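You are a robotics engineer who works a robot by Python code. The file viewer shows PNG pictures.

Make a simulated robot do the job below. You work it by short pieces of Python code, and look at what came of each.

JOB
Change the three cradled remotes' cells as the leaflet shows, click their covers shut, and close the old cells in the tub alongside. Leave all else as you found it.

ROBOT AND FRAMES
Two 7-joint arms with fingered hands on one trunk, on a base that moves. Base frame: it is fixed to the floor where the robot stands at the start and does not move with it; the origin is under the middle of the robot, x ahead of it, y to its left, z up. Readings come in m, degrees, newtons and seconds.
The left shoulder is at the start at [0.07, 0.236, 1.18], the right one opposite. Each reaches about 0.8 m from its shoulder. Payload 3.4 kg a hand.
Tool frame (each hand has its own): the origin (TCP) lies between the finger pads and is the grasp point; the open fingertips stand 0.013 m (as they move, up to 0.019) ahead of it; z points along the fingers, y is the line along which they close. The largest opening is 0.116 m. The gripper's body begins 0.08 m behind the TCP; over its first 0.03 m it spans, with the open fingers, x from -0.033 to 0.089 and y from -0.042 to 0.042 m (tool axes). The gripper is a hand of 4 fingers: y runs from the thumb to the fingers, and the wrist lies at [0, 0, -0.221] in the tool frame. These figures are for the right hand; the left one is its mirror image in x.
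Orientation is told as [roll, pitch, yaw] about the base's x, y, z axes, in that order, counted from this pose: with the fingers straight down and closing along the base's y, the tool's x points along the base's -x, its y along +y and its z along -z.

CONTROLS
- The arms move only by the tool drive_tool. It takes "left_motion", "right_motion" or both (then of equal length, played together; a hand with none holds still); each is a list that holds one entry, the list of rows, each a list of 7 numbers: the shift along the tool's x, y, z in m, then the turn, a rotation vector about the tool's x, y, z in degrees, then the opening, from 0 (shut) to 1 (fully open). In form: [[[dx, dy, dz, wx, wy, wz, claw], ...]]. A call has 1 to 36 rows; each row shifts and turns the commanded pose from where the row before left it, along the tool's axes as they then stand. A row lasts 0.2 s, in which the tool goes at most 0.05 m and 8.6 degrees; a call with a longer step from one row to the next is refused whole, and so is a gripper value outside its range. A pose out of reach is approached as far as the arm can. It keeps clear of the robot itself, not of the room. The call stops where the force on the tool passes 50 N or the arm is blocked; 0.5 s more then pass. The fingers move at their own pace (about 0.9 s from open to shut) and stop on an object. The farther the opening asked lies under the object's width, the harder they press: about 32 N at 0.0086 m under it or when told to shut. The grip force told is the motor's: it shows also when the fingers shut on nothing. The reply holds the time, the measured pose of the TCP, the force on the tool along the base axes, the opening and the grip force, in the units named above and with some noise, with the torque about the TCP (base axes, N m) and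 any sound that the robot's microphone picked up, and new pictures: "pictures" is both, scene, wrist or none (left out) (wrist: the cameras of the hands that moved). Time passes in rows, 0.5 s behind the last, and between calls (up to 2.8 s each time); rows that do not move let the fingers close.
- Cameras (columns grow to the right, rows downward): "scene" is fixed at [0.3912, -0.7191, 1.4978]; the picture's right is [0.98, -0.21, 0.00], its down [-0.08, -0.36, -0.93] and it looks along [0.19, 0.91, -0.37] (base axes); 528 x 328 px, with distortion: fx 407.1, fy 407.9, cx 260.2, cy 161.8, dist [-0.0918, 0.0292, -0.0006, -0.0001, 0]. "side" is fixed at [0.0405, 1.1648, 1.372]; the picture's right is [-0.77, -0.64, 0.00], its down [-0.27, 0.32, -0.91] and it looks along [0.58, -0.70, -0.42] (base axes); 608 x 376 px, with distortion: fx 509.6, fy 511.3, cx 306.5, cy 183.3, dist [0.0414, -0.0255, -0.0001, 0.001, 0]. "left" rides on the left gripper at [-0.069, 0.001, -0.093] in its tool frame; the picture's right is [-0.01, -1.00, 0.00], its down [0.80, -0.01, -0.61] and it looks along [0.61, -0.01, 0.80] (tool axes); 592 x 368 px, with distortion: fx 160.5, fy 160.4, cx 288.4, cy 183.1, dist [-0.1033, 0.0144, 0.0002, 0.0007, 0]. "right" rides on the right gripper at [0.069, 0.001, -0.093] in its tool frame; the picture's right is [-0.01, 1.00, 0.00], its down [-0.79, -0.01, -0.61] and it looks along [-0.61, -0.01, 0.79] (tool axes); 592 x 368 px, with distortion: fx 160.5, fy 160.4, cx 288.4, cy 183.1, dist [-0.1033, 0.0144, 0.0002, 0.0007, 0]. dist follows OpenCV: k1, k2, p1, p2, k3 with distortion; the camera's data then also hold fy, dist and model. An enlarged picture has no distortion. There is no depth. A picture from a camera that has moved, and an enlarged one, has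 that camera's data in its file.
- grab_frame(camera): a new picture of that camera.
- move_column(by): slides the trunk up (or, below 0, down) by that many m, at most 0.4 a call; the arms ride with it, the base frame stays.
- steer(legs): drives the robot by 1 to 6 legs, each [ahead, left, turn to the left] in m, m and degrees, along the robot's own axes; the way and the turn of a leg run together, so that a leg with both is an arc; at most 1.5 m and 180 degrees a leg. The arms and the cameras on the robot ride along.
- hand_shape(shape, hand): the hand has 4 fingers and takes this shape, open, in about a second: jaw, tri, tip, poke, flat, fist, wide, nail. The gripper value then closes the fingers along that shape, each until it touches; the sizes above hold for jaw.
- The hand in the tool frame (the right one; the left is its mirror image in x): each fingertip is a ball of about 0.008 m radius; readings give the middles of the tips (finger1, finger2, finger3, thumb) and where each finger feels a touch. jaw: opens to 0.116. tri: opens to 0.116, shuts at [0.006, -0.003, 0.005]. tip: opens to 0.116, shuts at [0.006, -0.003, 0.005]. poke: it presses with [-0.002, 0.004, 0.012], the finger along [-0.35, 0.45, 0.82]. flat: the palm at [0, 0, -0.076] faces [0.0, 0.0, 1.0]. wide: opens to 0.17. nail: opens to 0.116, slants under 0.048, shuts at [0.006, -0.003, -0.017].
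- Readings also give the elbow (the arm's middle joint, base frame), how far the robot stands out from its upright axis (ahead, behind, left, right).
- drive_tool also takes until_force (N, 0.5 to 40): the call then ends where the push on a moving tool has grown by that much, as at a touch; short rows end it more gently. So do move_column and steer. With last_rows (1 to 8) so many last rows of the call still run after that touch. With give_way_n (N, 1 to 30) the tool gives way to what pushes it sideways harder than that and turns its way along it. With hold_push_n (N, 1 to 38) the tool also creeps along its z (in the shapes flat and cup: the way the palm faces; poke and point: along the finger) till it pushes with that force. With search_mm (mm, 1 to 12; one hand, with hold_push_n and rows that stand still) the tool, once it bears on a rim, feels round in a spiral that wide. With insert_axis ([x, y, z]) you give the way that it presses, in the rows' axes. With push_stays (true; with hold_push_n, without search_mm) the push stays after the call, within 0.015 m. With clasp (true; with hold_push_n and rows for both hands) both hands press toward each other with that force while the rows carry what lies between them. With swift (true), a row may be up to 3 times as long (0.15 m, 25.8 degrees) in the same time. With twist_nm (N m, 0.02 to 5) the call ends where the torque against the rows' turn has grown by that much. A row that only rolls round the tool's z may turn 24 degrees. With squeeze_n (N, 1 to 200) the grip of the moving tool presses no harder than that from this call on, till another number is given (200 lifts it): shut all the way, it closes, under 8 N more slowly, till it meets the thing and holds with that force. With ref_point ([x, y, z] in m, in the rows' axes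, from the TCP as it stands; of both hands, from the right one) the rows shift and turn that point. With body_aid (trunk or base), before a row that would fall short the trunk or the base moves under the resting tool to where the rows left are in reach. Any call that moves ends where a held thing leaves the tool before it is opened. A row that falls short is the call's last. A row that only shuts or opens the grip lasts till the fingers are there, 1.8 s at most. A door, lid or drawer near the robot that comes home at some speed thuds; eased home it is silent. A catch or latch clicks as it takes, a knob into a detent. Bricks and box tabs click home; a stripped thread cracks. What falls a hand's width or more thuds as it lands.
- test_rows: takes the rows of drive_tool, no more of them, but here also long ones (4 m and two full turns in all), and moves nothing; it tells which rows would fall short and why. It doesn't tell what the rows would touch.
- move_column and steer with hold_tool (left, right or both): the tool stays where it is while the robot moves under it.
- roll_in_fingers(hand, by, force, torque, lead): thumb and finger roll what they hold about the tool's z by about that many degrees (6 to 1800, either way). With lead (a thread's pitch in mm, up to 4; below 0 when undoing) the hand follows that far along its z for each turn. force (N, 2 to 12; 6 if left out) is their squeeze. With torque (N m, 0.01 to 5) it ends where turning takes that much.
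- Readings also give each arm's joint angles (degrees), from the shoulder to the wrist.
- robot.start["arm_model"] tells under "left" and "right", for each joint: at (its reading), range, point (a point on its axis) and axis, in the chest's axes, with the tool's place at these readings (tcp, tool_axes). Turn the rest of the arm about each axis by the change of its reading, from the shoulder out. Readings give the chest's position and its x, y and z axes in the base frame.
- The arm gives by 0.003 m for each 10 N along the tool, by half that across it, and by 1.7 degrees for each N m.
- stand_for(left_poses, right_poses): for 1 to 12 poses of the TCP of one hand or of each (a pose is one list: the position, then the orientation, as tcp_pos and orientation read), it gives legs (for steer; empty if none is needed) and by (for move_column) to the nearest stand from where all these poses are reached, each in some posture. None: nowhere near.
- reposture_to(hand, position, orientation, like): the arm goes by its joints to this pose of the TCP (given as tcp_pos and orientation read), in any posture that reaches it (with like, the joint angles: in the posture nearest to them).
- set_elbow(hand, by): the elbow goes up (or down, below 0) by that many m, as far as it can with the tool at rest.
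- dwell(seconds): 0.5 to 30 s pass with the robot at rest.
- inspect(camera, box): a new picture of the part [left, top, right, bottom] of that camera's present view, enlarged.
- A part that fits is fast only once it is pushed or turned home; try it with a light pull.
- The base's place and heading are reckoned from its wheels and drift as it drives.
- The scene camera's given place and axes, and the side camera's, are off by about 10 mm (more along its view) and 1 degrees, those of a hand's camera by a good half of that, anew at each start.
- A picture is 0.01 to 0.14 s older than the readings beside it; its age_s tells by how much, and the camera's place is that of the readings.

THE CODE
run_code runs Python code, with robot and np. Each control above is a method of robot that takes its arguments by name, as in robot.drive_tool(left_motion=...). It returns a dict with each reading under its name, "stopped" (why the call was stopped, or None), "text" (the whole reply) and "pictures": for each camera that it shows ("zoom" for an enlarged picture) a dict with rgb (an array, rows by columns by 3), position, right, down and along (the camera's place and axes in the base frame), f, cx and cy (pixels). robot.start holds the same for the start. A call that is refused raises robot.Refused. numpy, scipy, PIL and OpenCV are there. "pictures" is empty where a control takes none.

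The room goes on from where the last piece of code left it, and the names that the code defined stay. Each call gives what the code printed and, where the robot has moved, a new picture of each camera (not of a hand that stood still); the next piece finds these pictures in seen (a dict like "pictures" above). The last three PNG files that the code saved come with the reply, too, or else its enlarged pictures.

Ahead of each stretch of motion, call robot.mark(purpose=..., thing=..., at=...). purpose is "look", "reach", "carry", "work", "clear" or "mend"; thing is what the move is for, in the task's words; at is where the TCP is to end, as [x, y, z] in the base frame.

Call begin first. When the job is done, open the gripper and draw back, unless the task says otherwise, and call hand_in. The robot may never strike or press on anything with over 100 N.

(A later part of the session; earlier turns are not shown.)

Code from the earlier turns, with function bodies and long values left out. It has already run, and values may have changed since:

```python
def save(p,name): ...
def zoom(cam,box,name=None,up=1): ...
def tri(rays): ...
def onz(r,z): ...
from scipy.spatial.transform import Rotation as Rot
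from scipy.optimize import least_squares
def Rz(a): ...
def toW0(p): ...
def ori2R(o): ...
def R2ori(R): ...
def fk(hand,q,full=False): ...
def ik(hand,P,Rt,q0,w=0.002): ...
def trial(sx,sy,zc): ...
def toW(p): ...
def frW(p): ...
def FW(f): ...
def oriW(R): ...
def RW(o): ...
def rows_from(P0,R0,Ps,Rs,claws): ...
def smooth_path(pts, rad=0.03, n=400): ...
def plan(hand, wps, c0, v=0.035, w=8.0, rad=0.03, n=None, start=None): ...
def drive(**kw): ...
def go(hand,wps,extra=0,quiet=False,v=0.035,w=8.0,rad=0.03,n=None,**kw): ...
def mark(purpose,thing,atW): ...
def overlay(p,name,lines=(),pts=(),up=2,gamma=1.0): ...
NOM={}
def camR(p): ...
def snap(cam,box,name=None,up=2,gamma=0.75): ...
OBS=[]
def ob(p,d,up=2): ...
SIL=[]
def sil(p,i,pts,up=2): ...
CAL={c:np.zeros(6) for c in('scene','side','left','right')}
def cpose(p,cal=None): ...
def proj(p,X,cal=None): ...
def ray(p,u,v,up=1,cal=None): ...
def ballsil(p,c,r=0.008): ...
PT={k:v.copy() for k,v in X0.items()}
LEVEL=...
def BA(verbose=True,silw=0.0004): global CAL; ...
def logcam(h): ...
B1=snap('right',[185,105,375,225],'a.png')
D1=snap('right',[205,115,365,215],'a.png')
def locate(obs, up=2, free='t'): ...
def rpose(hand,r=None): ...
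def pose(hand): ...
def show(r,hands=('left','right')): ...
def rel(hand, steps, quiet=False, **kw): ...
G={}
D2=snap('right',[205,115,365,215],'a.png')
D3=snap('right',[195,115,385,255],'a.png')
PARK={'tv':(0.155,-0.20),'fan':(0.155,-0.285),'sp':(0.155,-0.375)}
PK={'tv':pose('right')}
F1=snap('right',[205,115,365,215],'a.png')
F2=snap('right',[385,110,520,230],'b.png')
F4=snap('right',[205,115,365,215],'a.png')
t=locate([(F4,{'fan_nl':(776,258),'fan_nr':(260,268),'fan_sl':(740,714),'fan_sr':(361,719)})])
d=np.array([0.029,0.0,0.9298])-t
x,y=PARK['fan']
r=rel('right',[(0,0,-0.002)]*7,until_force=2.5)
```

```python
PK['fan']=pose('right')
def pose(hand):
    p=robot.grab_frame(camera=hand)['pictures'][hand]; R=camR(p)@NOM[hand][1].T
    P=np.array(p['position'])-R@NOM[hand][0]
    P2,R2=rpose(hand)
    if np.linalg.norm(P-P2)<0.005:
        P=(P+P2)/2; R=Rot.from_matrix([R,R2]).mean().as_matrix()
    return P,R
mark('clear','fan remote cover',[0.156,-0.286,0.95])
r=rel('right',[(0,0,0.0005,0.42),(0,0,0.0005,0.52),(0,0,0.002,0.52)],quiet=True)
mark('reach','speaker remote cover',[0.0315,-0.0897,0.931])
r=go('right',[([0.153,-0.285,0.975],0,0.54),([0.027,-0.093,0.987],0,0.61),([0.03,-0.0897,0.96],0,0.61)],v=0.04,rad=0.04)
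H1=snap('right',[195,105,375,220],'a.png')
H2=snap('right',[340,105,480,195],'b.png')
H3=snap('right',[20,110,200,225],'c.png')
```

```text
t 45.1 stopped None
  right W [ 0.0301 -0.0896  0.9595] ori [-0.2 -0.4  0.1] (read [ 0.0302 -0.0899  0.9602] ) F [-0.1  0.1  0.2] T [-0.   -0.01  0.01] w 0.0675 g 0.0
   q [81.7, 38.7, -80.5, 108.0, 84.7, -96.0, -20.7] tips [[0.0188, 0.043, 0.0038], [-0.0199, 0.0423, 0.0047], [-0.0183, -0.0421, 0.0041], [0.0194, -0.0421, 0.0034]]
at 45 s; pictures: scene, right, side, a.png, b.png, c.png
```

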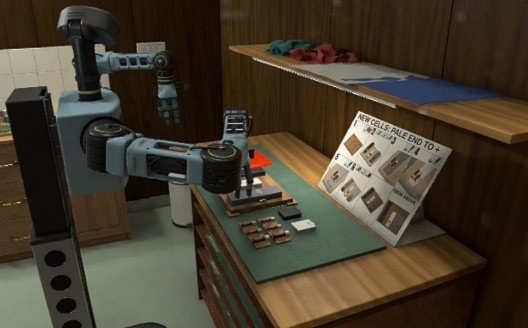

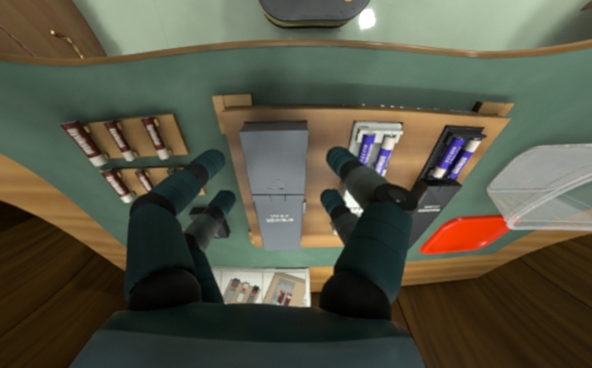

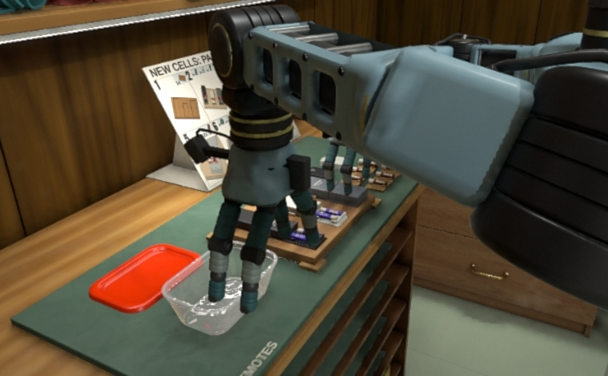

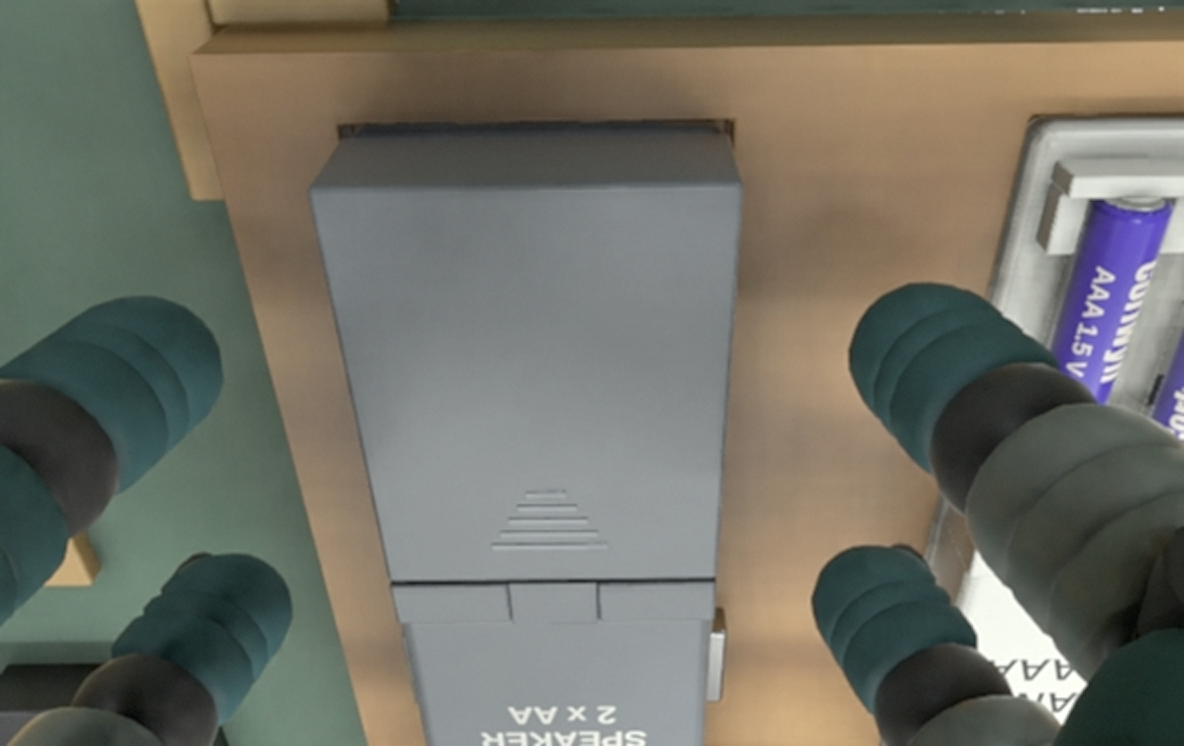

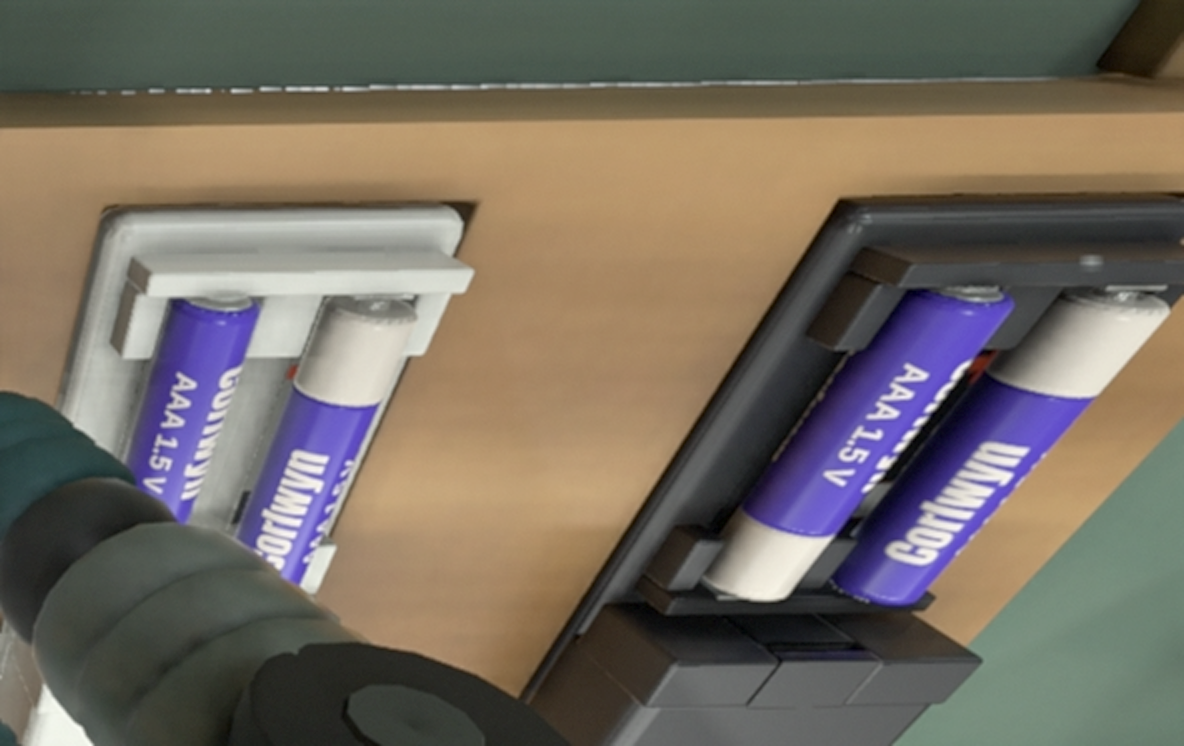

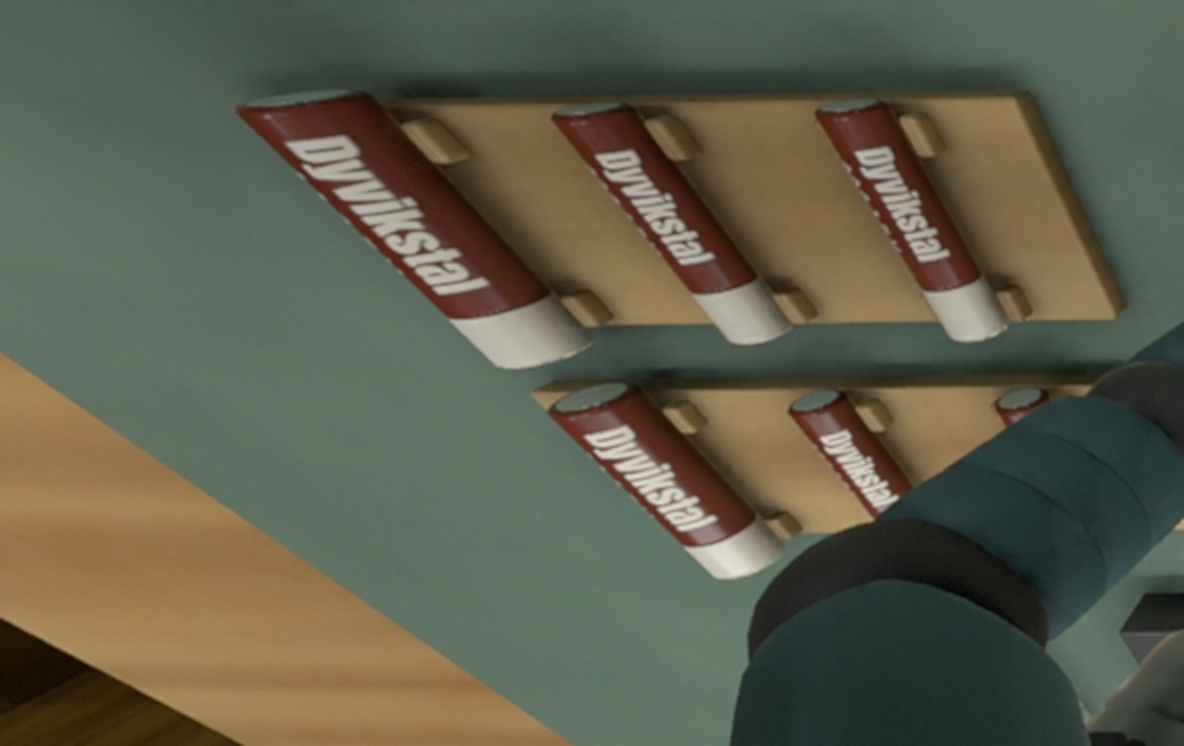

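```python
t=locate([(H1,{'sp_nl':(743,183),'sp_nr':(309,190),'sp_sl':(716,577),'sp_sr':(390,580),'cr_nr':(190,55)})])
H4=snap('right',[345,115,415,185]); H5=snap('right',[410,115,490,195])
d=np.array([0.0315,-0.0897,0.9312])-t
r=rel('right',[(d[0]*0.5,d[1]*0.5,d[2]*0.35,0.61),(d[0]*0.5,d[1]*0.5,d[2]*0.35,0.59),(0,0,d[2]*0.22,0.57),(0,0,d[2]*0.08,0.55)],until_force=6,quiet=True)
assert r['stopped'] is None
r=rel('right',[(0,0,0,0.0),(0,0,0),(0,0,0)],squeeze_n=20)
G['sp']=pose('right'); H6=snap('right',[195,105,375,220],'a.png')
mark('work','speaker remote cover',[0.017,-0.0897,0.931])
r=rel('right',[(-0.002,0,0)]*7,until_force=22)
assert r['stopped'] is None
mark('carry','speaker remote cover',[0.155,-0.375,0.908])
r=rel('right',[(-0.0005,0,0.003)]+[(-0.0005,0,0.006)]*3,until_force=4)
assert r['stopped'] is None
x,y=PARK['sp']
r=go('right',[([0.016,-0.10,0.978],0,0),([x,y+0.01,0.972],0,0),([x,y,0.915],0,0)],v=0.04,rad=0.04,quiet=True)
r=rel('right',[(0,0,-0.002)]*7,until_force=2.5)
E5=snap('right',[195,115,385,255],'b.png'); snap('scene',[200,160,275,210],'c.png')
```

```text
shift mm [1.04 0.85 2.09] rot [-0.13 -0.06 -0.06] rms 0.84 true tcp [ 0.0311 -0.0884  0.9609] ori [-0.33 -0.43 -0.03]
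t 48.6 stopped None
  right W [ 0.0315 -0.0906  0.9296] ori [-0.1 -0.3  0. ] (read [ 0.031  -0.0911  0.929 ] ) F [ 0.3 -1.  -0.2] T [0.01 0.04 0.01] w 0.0475 g 19.8
   q [78.8, 38.9, -82.3, 107.7, 81.4, -93.1, -21.2] tips [[0.0188, 0.0301, 0.0048], [-0.0188, 0.0306, 0.0038], [-0.0193, -0.0321, 0.0058], [0.0189, -0.0322, 0.0044]]
  > mean F(W) [ 0.05 -0.93 -0.05]
  > right_touch: [[0.0189, 0.0255, 0.0041], [-0.0184, 0.0262, 0.004], [-0.0196, -0.0271, 0.0042], [0.0193, -0.0266, 0.0046]]
t 51.1 stopped None
  right W [ 0.0176 -0.0905  0.93  ] ori [-0.1 -0.3  0. ] (read [ 0.018  -0.0905  0.9304] ) F [0.4 0.2 1.1] T [ 0.04 -0.07  0.01] w 0.0475 g 19.3
   q [78.5, 40.3, -83.1, 111.0, 81.1, -92.4, -19.2] tips [[0.0188, 0.0301, 0.0048], [-0.0188, 0.0306, 0.0038], [-0.0193, -0.0321, 0.0058], [0.0182, -0.0316, 0.0035]]
  > right_touch: [[0.0196, 0.025, 0.0042], [-0.0194, 0.0253, 0.0032], [-0.018, -0.0267, 0.0043], [0.0181, -0.0268, 0.0041]]
  > heard: pop
t 52.5 stopped None
  right W [ 0.0135 -0.0912  0.9503] ori [-0.1 -0.3  0. ] (read [ 0.0136 -0.0914  0.9501] ) F [-1.1 -0.6  0.4] T [0. 0. 0.] w 0.0475 g 20.2
   q [80.1, 40.5, -81.3, 112.2, 83.4, -94.7, -18.5] tips [[0.0188, 0.0301, 0.0048], [-0.0188, 0.0306, 0.0038], [-0.0193, -0.0321, 0.0058], [0.0182, -0.0316, 0.0035]]
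  > right_touch: [[0.0184, 0.0251, 0.0043], [-0.0184, 0.0254, 0.004], [-0.019, -0.0273, 0.0048], [0.0181, -0.0274, 0.0042]]
t 57.9 stopped stopped in row 7 (right hand): the force on the tool changed by as much as was asked; the commanded pose now lies on the row's line, as far along as the tool got
  right W [ 0.1545 -0.3747  0.9067] ori [-0.   0.1  0.1] (read [ 0.1544 -0.3755  0.9062] ) F [-0.5 -0.3  0.5] T [-0.01  0.   -0.03] w 0.0474 g 20.3
   q [77.1, 52.4, -79.2, 64.6, 82.8, -87.1, -77.6] tips [[0.0188, 0.0301, 0.0048], [-0.0188, 0.0306, 0.0038], [-0.0193, -0.0321, 0.0058], [0.0182, -0.0316, 0.0035]]
  > right_touch: [[0.0186, 0.0246, 0.0037], [-0.0189, 0.0257, 0.0045], [-0.0187, -0.0272, 0.0049], [0.0184, -0.0267, 0.0045]]
  > stopped in row 7 (right hand): the force on the tool changed by as much as was asked; the commanded pose now lies on the row's line, as far along as the tool got
at 58 s; pictures: scene, right, side, a.png, b.png, c.png
```

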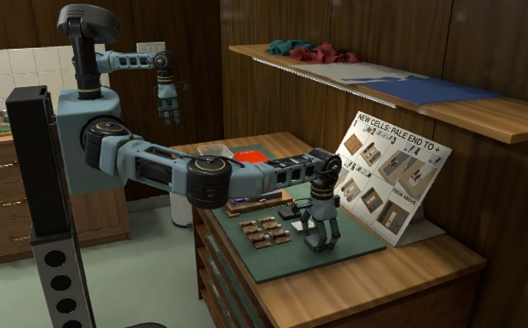

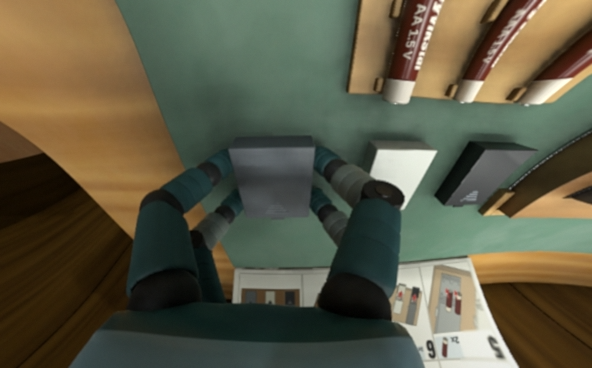

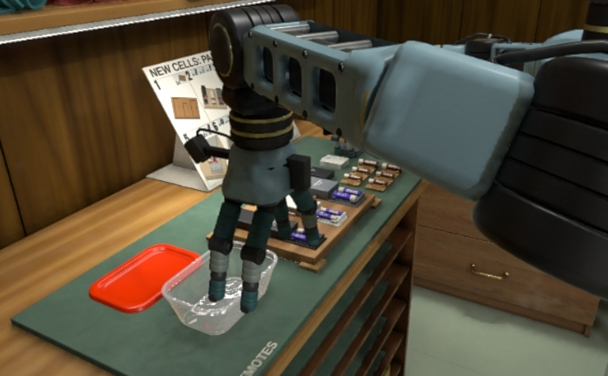

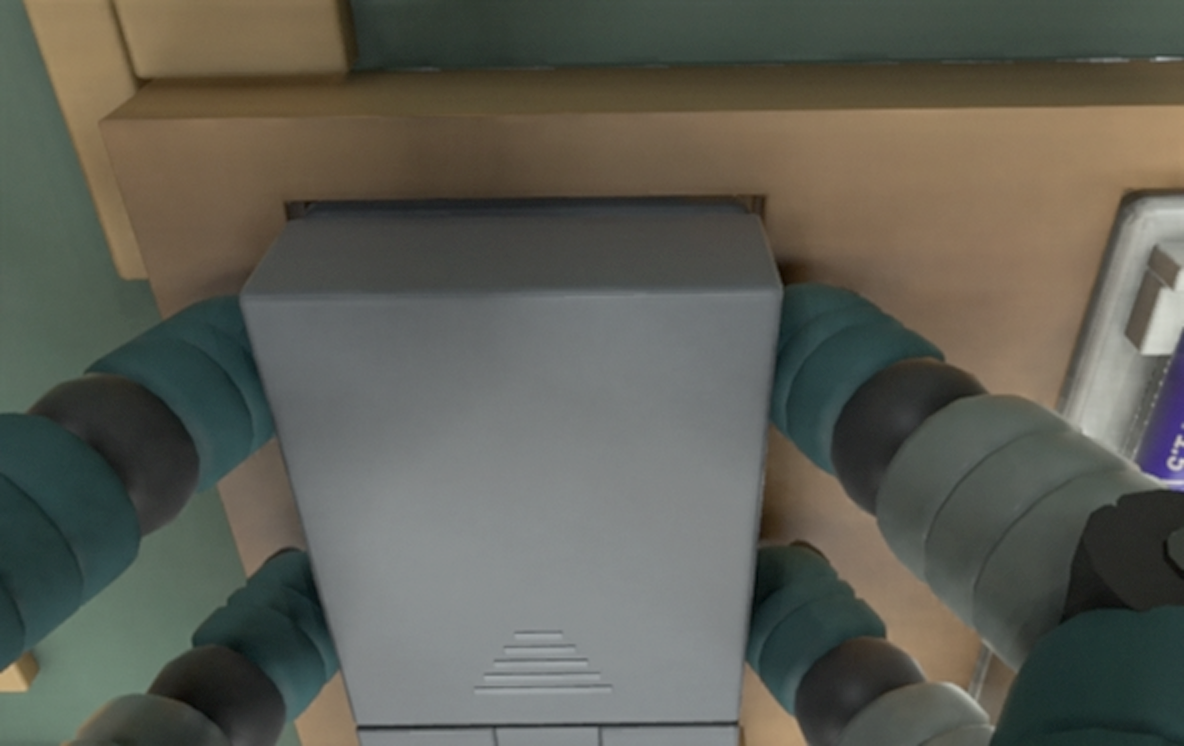

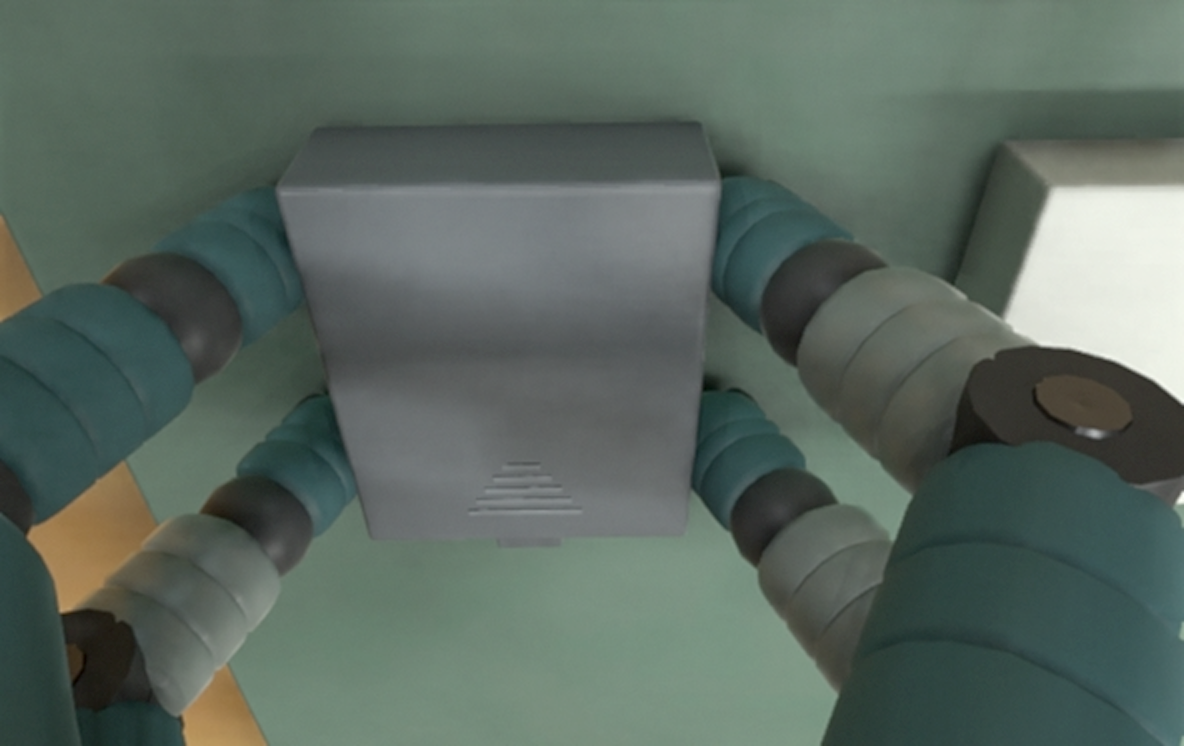

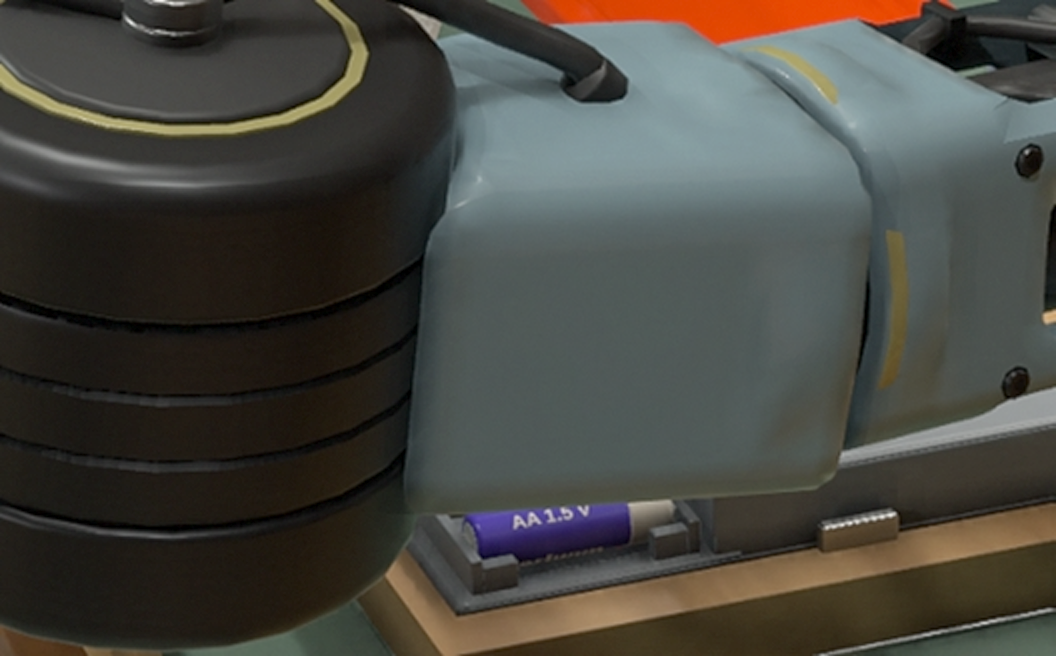

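```python
PK['sp']=pose('right')
E6=snap('right',[340,0,592,130])
S5=snap('side',[300,180,375,232],'a.png')
overlay(H4,'b.png',gamma=0.8); overlay(H5,'c.png',gamma=0.55)
```

```text
at 58 s; pictures: a.png, b.png, c.png
```

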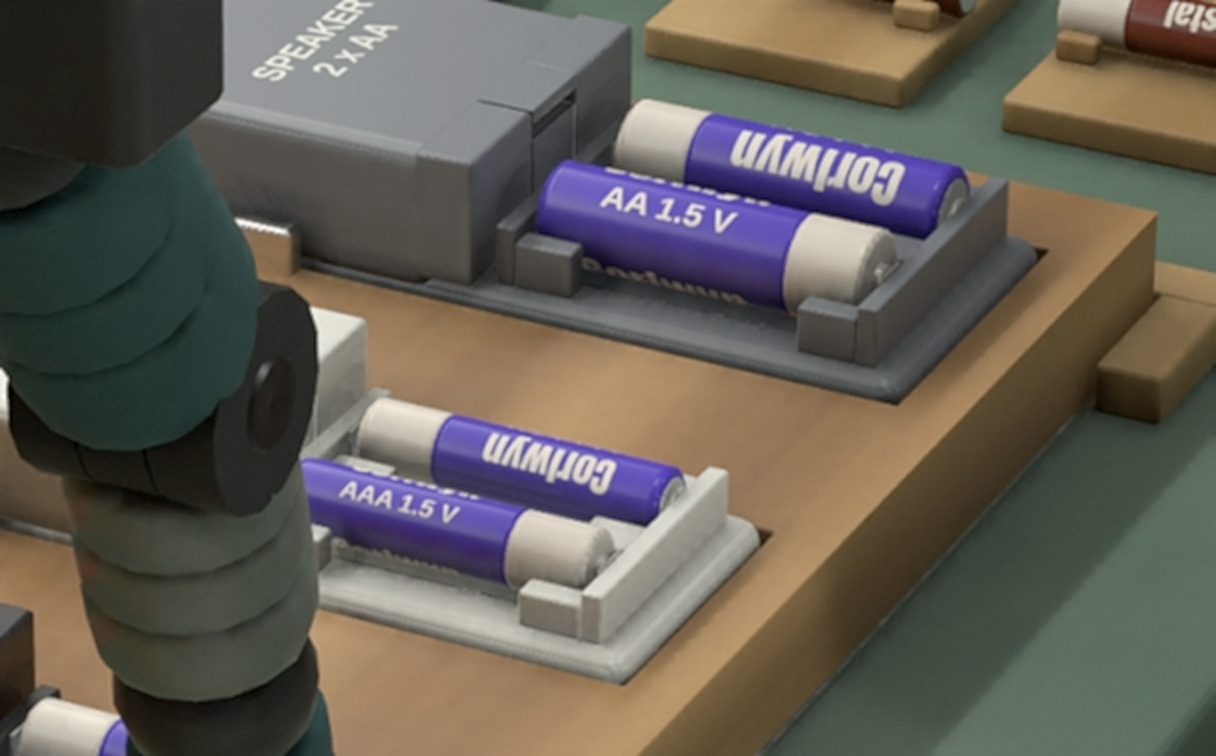

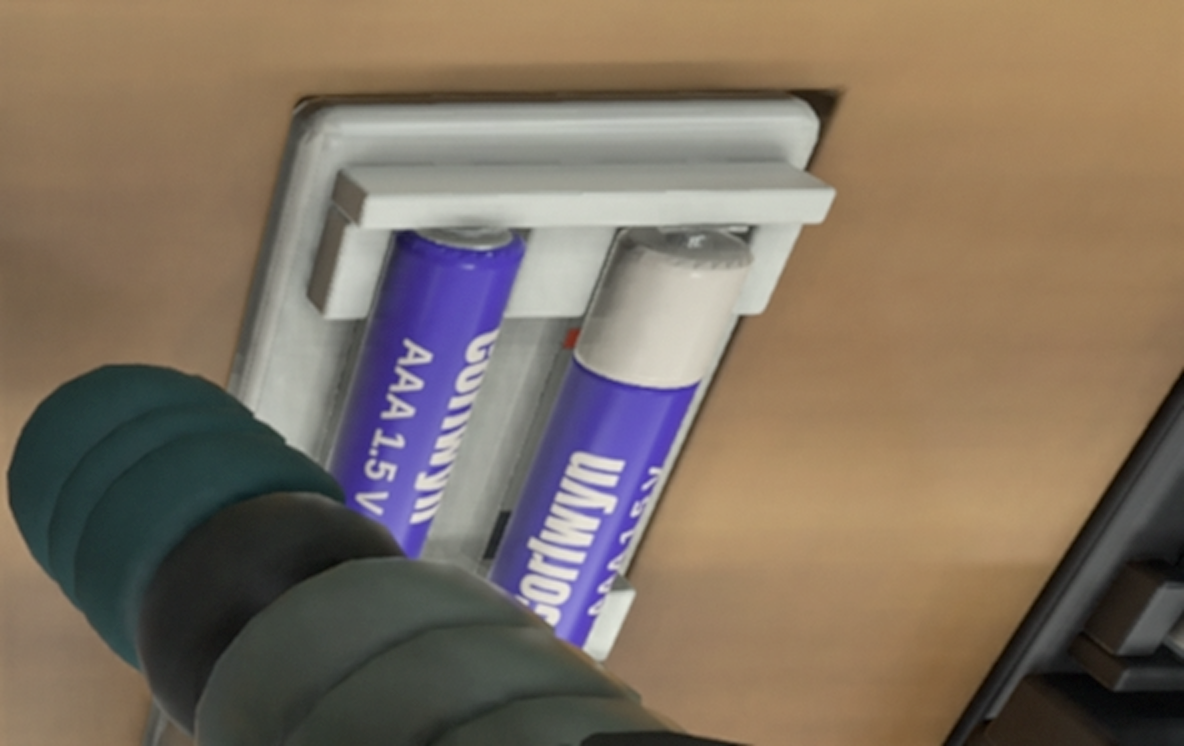

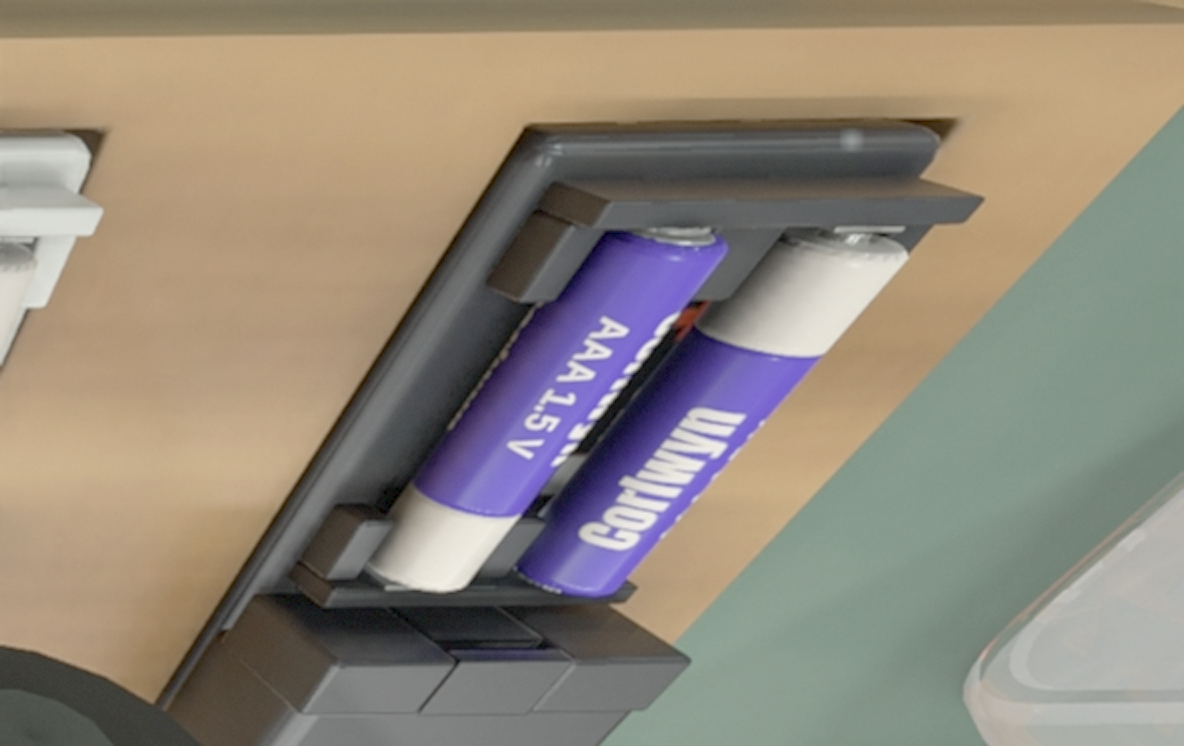

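```python
ob(D1,{'tv_nl':(733,243),'tv_nr':(226,252),'tv_sl':(708,697),'tv_sr':(337,702),'cr_nl':(963,54),'tv_pl':(728,153),'tv_pr':(259,162)})
ob(D2,{'tv_nl':(765,268),'tv_nr':(255,278),'tv_sl':(734,721),'tv_sr':(359,726),'cr_nl':(996,78),'tv_pl':(757,176),'tv_pr':(286,185)})
ob(B1,{'tv_pl':(739,212),'tv_pr':(460,214)})
ob(F1,{'fan_nl':(747,171),'fan_nr':(334,178),'fan_sl':(723,575),'fan_sr':(403,580),'fan_pl':(741,104),'fan_pr':(352,111),'tv_pr':(1110,101)}); ob(F2,{'cr_nl':(413,97),'tv_pl':(248,157),'tv_wnl':(246,209),'tv_Lp':(182,236),'tv_Rm':(60,232),'stop_nl':(453,6)})
ob(F4,{'fan_nl':(776,258),'fan_nr':(260,268),'fan_sl':(740,714),'fan_sr':(361,719),'fan_pl':(765,166),'fan_pr':(291,174)})
ob(H1,{'sp_nl':(743,183),'sp_nr':(309,190),'sp_sl':(716,577),'sp_sr':(390,580),'cr_nr':(190,55),'sp_pl':(735,119),'sp_pr':(338,125),'fan_pr':(1031,116),'fan_wnr':(1072,177)})
ob(H6,{'sp_nl':(784,289),'sp_nr':(239,294),'sp_sl':(740,721),'sp_sr':(357,724),'cr_nr':(99,121),'sp_pl':(766,195),'sp_pr':(285,203),'fan_pr':(1125,192)})
ob(H3,{'aa_n_minus':(304,98),'aa_f_minus':(590,397),'a1n':(849,105),'a1f':(1021,398),'a2n':(589,109),'a2f':(816,401)})
ob(H4,{'fan_wnr':(364,195),'fan_wnl':(835,188),'fan_wir':(358,226),'fan_wil':(824,221),'fan_Lp':(696,240),'fan_Rm':(462,236),'fan_pl':(845,90),'fan_pr':(297,99)})
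ob(H5,{'tv_wnr':(610,203),'tv_wnl':(984,197),'tv_Lp':(852,238),'tv_Rm':(675,234),'tv_pl':(959,119),'tv_pr':(527,125),'tv_br':(334,667),'tv_bl':(690,660)})
ob(S5,{'fan_wnl':(600,599),'fan_wnr':(727,470),'fan_wil':(583,594),'fan_wir':(710,467),'fan_Lp':(607,563),'fan_Rm':(674,497),'fan_pl':(625,684),'fan_pr':(773,531),'sp_pl':(897,404),'sp_pr':(1047,249),'cr_nr':(1157,215)})
ob(D3,{'tv_br':(416,572),'tv_bl':(664,567),'cr_nl':(834,156),'stop_nl':(899,48)})
LEVEL[2]+=['tv_pl','tv_pr','fan_pl','fan_pr','sp_pl','sp_pr']; LEVEL[0]+=['tv_br','tv_bl']; LEVEL+=[['fan_wnl','fan_wnr','fan_wil','fan_wir','tv_wnl','tv_wnr'],['fan_Lp','fan_Rm','tv_Lp','tv_Rm']]
VIEW={}
def vkey(p): return (p['cam'],tuple(np.round(p['position'],3))) if p['cam'] in('left','right') else None
def cpose(p,cal=None,view=None):
    c=(cal or CAL)[p['cam']]; M=camR(p) if 'M' not in p else p['M']; p['M']=M
    o=np.array(p['position'])+M@c[:3]; M2=M@Rot.from_rotvec(c[3:]).as_matrix()
    if 'vk' not in p: p['vk']=vkey(p)
    e=(VIEW if view is None else view).get(p['vk'])
    if e is not None:
        dR=Rot.from_rotvec(e[3:]).as_matrix(); o=p['P']+e[:3]+dR@(o-p['P']); M2=dR@M2
    return o,M2
from scipy.sparse import lil_matrix
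def BA(verbose=(),silw=0.0004):
    global CAL
    names=sorted({o[1] for o in OBS})
    for k in names:
        if k not in PT:
            rs=[ray(p,u,v) for p,n,u,v in OBS if n==k]; PT[k]=tri(rs)[0] if len({tuple(np.round(r[0],2)) for r in rs})>1 else onz(rs[0],0.92)
    cams=list(CAL); 
    for p,*_ in OBS: cpose(p)
    vs=sorted({o[0]['vk'] for o in OBS if o[0]['vk']}); nv=len(vs); b=25+6*nv
    x0=np.r_[np.concatenate([CAL[c] for c in cams]),0.008,np.concatenate([VIEW.get(v,np.zeros(6)) for v in vs]),np.concatenate([PT[k] for k in names])]
    pics={id(o[0]):o[0] for o in OBS}; grp={i:[j for j,o in enumerate(OBS) if id(o[0])==i] for i in pics}; ni=np.array([names.index(o[1]) for o in OBS]); UV=np.array([o[2:] for o in OBS])
    def unpack(x): return {c:x[6*i:6*i+6] for i,c in enumerate(cams)},x[24],{v:x[25+6*i:31+6*i] for i,v in enumerate(vs)},x[b:].reshape(-1,3)
    LV=[[names.index(k) for k in g if k in names] for g in LEVEL]
    def f(x):
        cal,rb,view,pt=unpack(x);R_=np.zeros((len(OBS),2))
        for i,p in pics.items():
            o,M=cpose(p,cal,view); J=grp[i]; Y=(pt[ni[J]]-o)@M; s=np.maximum(0.8,0.00015*p['f']/Y[:,2])
            R_[J]=(np.array([p['cx'],p['cy']])+p['f']*Y[:,:2]/Y[:,2:]-UV[J])/s[:,None]
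        res=list(R_.ravel()); cp={}
        for p,t,u,v in SIL:
            if id(p) not in cp: cp[id(p)]=cpose(p,cal,{})
            o,M=cp[id(p)]; d=M@np.array([(u-p['cx'])/p['f'],(v-p['cy'])/p['f'],1]); d/=np.linalg.norm(d); w=p['P']+p['R']@t-o
            res.append((np.sqrt(w@w-(w@d)**2)-rb)/silw)
        res.append((rb-0.008)/0.0005)
        for c in cams: res+=list(cal[c]/([0.025]*3+[0.025]*3 if c in('scene','side') else [0.006]*3+[0.01]*3))
        for v in vs: res+=list(view[v]/([0.0008]*3+[0.002]*3))
        for g in LV:
            if g: z=pt[g,2]; res+=list((z-z.mean())/0.0002)
        return np.r_[res,(pt[:,2]-0.92)/0.2]
    s=least_squares(f,x0,loss='soft_l1',f_scale=2,x_scale=0.001,max_nfev=25); cal,rb,view,pt=unpack(s.x); CAL={c:cal[c].copy() for c in cams}; PT.update({k:pt[i].copy() for i,k in enumerate(names)}); VIEW.update({v:view[v].copy() for v in vs})
    sd=np.sqrt(np.diag(np.linalg.inv(s.jac.T@s.jac)))
    print('cost',s.cost,'n',len(s.fun),'rb',rb)
    for i,c in enumerate(cams): print(c,CAL[c][:3]*1e3,np.degrees(CAL[c][3:]),'sd',(sd[6*i:6*i+3]*1e3).round(1),np.degrees(sd[6*i+3:6*i+6]).round(2))
    for v in vs: print(v[0],toW(v[1]).round(3),(FW(VIEW[v][:3])*1e3).round(1),np.degrees(FW(VIEW[v][3:])).round(2))
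    for i,k in enumerate(names):
        if verbose is True or any(k.startswith(s_) for s_ in verbose): print(k,toW(PT[k]),(sd[b+3*i:b+3+3*i]*1e3).round(1))
    r=s.fun[:2*len(OBS)].reshape(-1,2)
    for (p,k,u,v),e in zip(OBS,r):
        if np.abs(e).max()>2.5: print('out',p['cam'],k,e)
BA(True)
```

```text
cost 84.50268562159397 n 605 rb 0.007589704568057726
scene [ 14.8887   9.7973 -17.9474] [ 0.3683 -0.3447 -0.1499] sd [3.6 3.5 5.5] [0.15 0.15 0.16]
side [10.962  -4.2056 -1.048 ] [0.3418 0.1644 0.831 ] sd [2.1 1.7 3. ] [0.1  0.13 0.12]
left [ 0. -0.  0.] [ 0. -0. -0.] sd [6. 6. 6.] [0.57 0.57 0.57]
right [ 9.3711 -3.4975 -0.5405] [-0.4395 -0.0648  0.3276] sd [0.3 0.4 0.4] [0.14 0.11 0.09]
right [-0.14  0.09  1.19] [-0.1 -0.1 -0.2] [ 0.04 -0.   -0.04]
right [-0.057  0.089  1.023] [ 1.2 -0.1  0.6] [ 0.01  0.   -0.03]
right [-0.056  0.088  1.067] [-0.4 -0.1 -0.6] [ 0.05  0.12 -0.  ]
right [-0.042  0.09   1.022] [-0.1  0.1  0.2] [ 0.01  0.04 -0.03]
right [-0.039  0.092  1.025] [-0.5 -0.1 -0.4] [ 0.03 -0.07 -0.06]
right [-0.044 -0.002  1.051] [0.2 0.1 0.6] [-0.05 -0.02  0.1 ]
right [-0.041 -0.001  1.024] [ 0.2  0.2 -1.2] [-0.01 -0.02 -0.  ]
right [-0.04  -0.089  1.052] [ 0.5 -0.1  1.1] [-0.    0.03  0.02]
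right [-0.038 -0.089  1.024] [-0.9  0.1 -0. ] [-0.   -0.01  0.03]
a1f [ 0.0519 -0.216   0.9044] [0.8 0.8 0.8]
a1n [-0.0082 -0.2162  0.9043] [0.7 0.9 0.8]
a2f [ 0.0518 -0.261   0.9044] [0.9 1.  0.8]
a2n [-0.0081 -0.2614  0.9043] [0.8 1.  0.8]
aa_f_minus [ 0.0489 -0.3062  0.9065] [1.  1.1 0.8]
aa_n_minus [-0.0108 -0.3064  0.9062] [0.9 1.2 0.8]
cr_fl [0.1999 0.134  0.914 ] [1.3 0.7 0.7]
cr_fr [ 0.1984 -0.134   0.914 ] [1.3 1.8 0.7]
cr_nl [-0.0104  0.1339  0.9139] [0.4 0.4 0.7]
cr_nr [-0.0105 -0.1355  0.9139] [0.6 0.6 0.7]
fan_Lp [0.0078 0.009  0.9229] [0.4 0.4 0.7]
fan_Rm [ 0.0073 -0.0108  0.9229] [0.4 0.4 0.7]
fan_fl [0.1377 0.0213 0.9316] [0.8 0.5 0.7]
fan_fr [ 0.1375 -0.0225  0.9314] [0.9 0.6 0.7]
fan_nl [-0.0003  0.0216  0.9316] [0.4 0.3 0.7]
fan_nr [-0.0002 -0.0227  0.9317] [0.4 0.4 0.7]
fan_pl [-0.0016  0.0225  0.9141] [0.4 0.3 0.7]
fan_pr [-0.0014 -0.0237  0.914 ] [0.4 0.3 0.7]
fan_sl [0.0572 0.0215 0.9317] [0.5 0.3 0.7]
fan_sr [ 0.0576 -0.0228  0.9315] [0.6 0.4 0.7]
fan_wil [0.0062 0.0187 0.9234] [0.4 0.3 0.7]
fan_wir [ 0.0062 -0.0199  0.9233] [0.5 0.4 0.7]
fan_wnl [0.0037 0.0186 0.9232] [0.4 0.3 0.7]
fan_wnr [ 0.0037 -0.0201  0.9233] [0.4 0.4 0.7]
sp_fl [ 0.1677 -0.0653  0.9352] [1.  0.6 0.8]
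sp_fr [ 0.1672 -0.1159  0.935 ] [1.1 0.8 0.8]
sp_nl [-0.0004 -0.0647  0.9354] [0.5 0.4 0.7]
sp_nr [-0.0004 -0.1167  0.9353] [0.5 0.5 0.7]
sp_pl [-0.0015 -0.0638  0.9141] [0.5 0.4 0.7]
sp_pr [-0.0013 -0.1177  0.914 ] [0.6 0.5 0.7]
sp_sl [ 0.0628 -0.0648  0.9354] [0.6 0.4 0.7]
sp_sr [ 0.063  -0.1167  0.9353] [0.7 0.5 0.7]
stop_nl [-0.021   0.1449  0.8999] [0.5 0.5 0.9]
stop_nr [-0.0211 -0.1456  0.9012] [0.7 1.  1. ]
tv_Lp [0.0082 0.0997 0.9227] [0.4 0.6 0.7]
tv_Rm [0.0073 0.0801 0.9229] [0.4 0.5 0.7]
tv_bl [0.0584 0.1114 0.9316] [0.5 0.5 0.7]
tv_br [0.0588 0.0675 0.9316] [0.5 0.5 0.7]
tv_fl [0.1877 0.1108 0.9316] [1.  0.6 0.8]
tv_fr [0.1874 0.0678 0.9315] [1.  0.6 0.8]
tv_nl [-0.0002  0.1114  0.9316] [0.4 0.4 0.7]
tv_nr [-0.0001  0.0675  0.9316] [0.4 0.3 0.7]
tv_pl [-0.0013  0.1124  0.9138] [0.4 0.4 0.7]
tv_pr [-0.0014  0.0664  0.9142] [0.4 0.3 0.7]
tv_rib5l [0.0515 0.0983 0.9306] [6.2 1.3 7.7]
tv_rib5r [0.051  0.0801 0.9313] [4.9 0.4 5.9]
tv_sl [0.0574 0.1113 0.9316] [0.6 0.4 0.7]
tv_sr [0.0575 0.0674 0.9316] [0.6 0.4 0.7]
tv_wnl [0.0037 0.1084 0.9234] [0.4 0.5 0.7]
tv_wnr [0.0038 0.0705 0.9233] [0.4 0.5 0.7]
out scene tv_fl [-2.9713 -1.0653]
out right stop_nl [0.2639 3.1093]
at 58 s; pictures: none, as the robot has not moved
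```

```python
L1=snap('left',[140,130,250,230],'a.png')
L2=snap('left',[330,130,440,230],'b.png')
L3=snap('left',[300,0,560,110],'c.png')
print(L1['tips'])
```

```text
[[-0.0191  0.0652  0.0058]
 [ 0.0186  0.0661  0.0049]
 [ 0.0186 -0.0663  0.0055]
 [-0.019  -0.0654  0.0045]]
at 58 s; pictures: a.png, b.png, c.png
```

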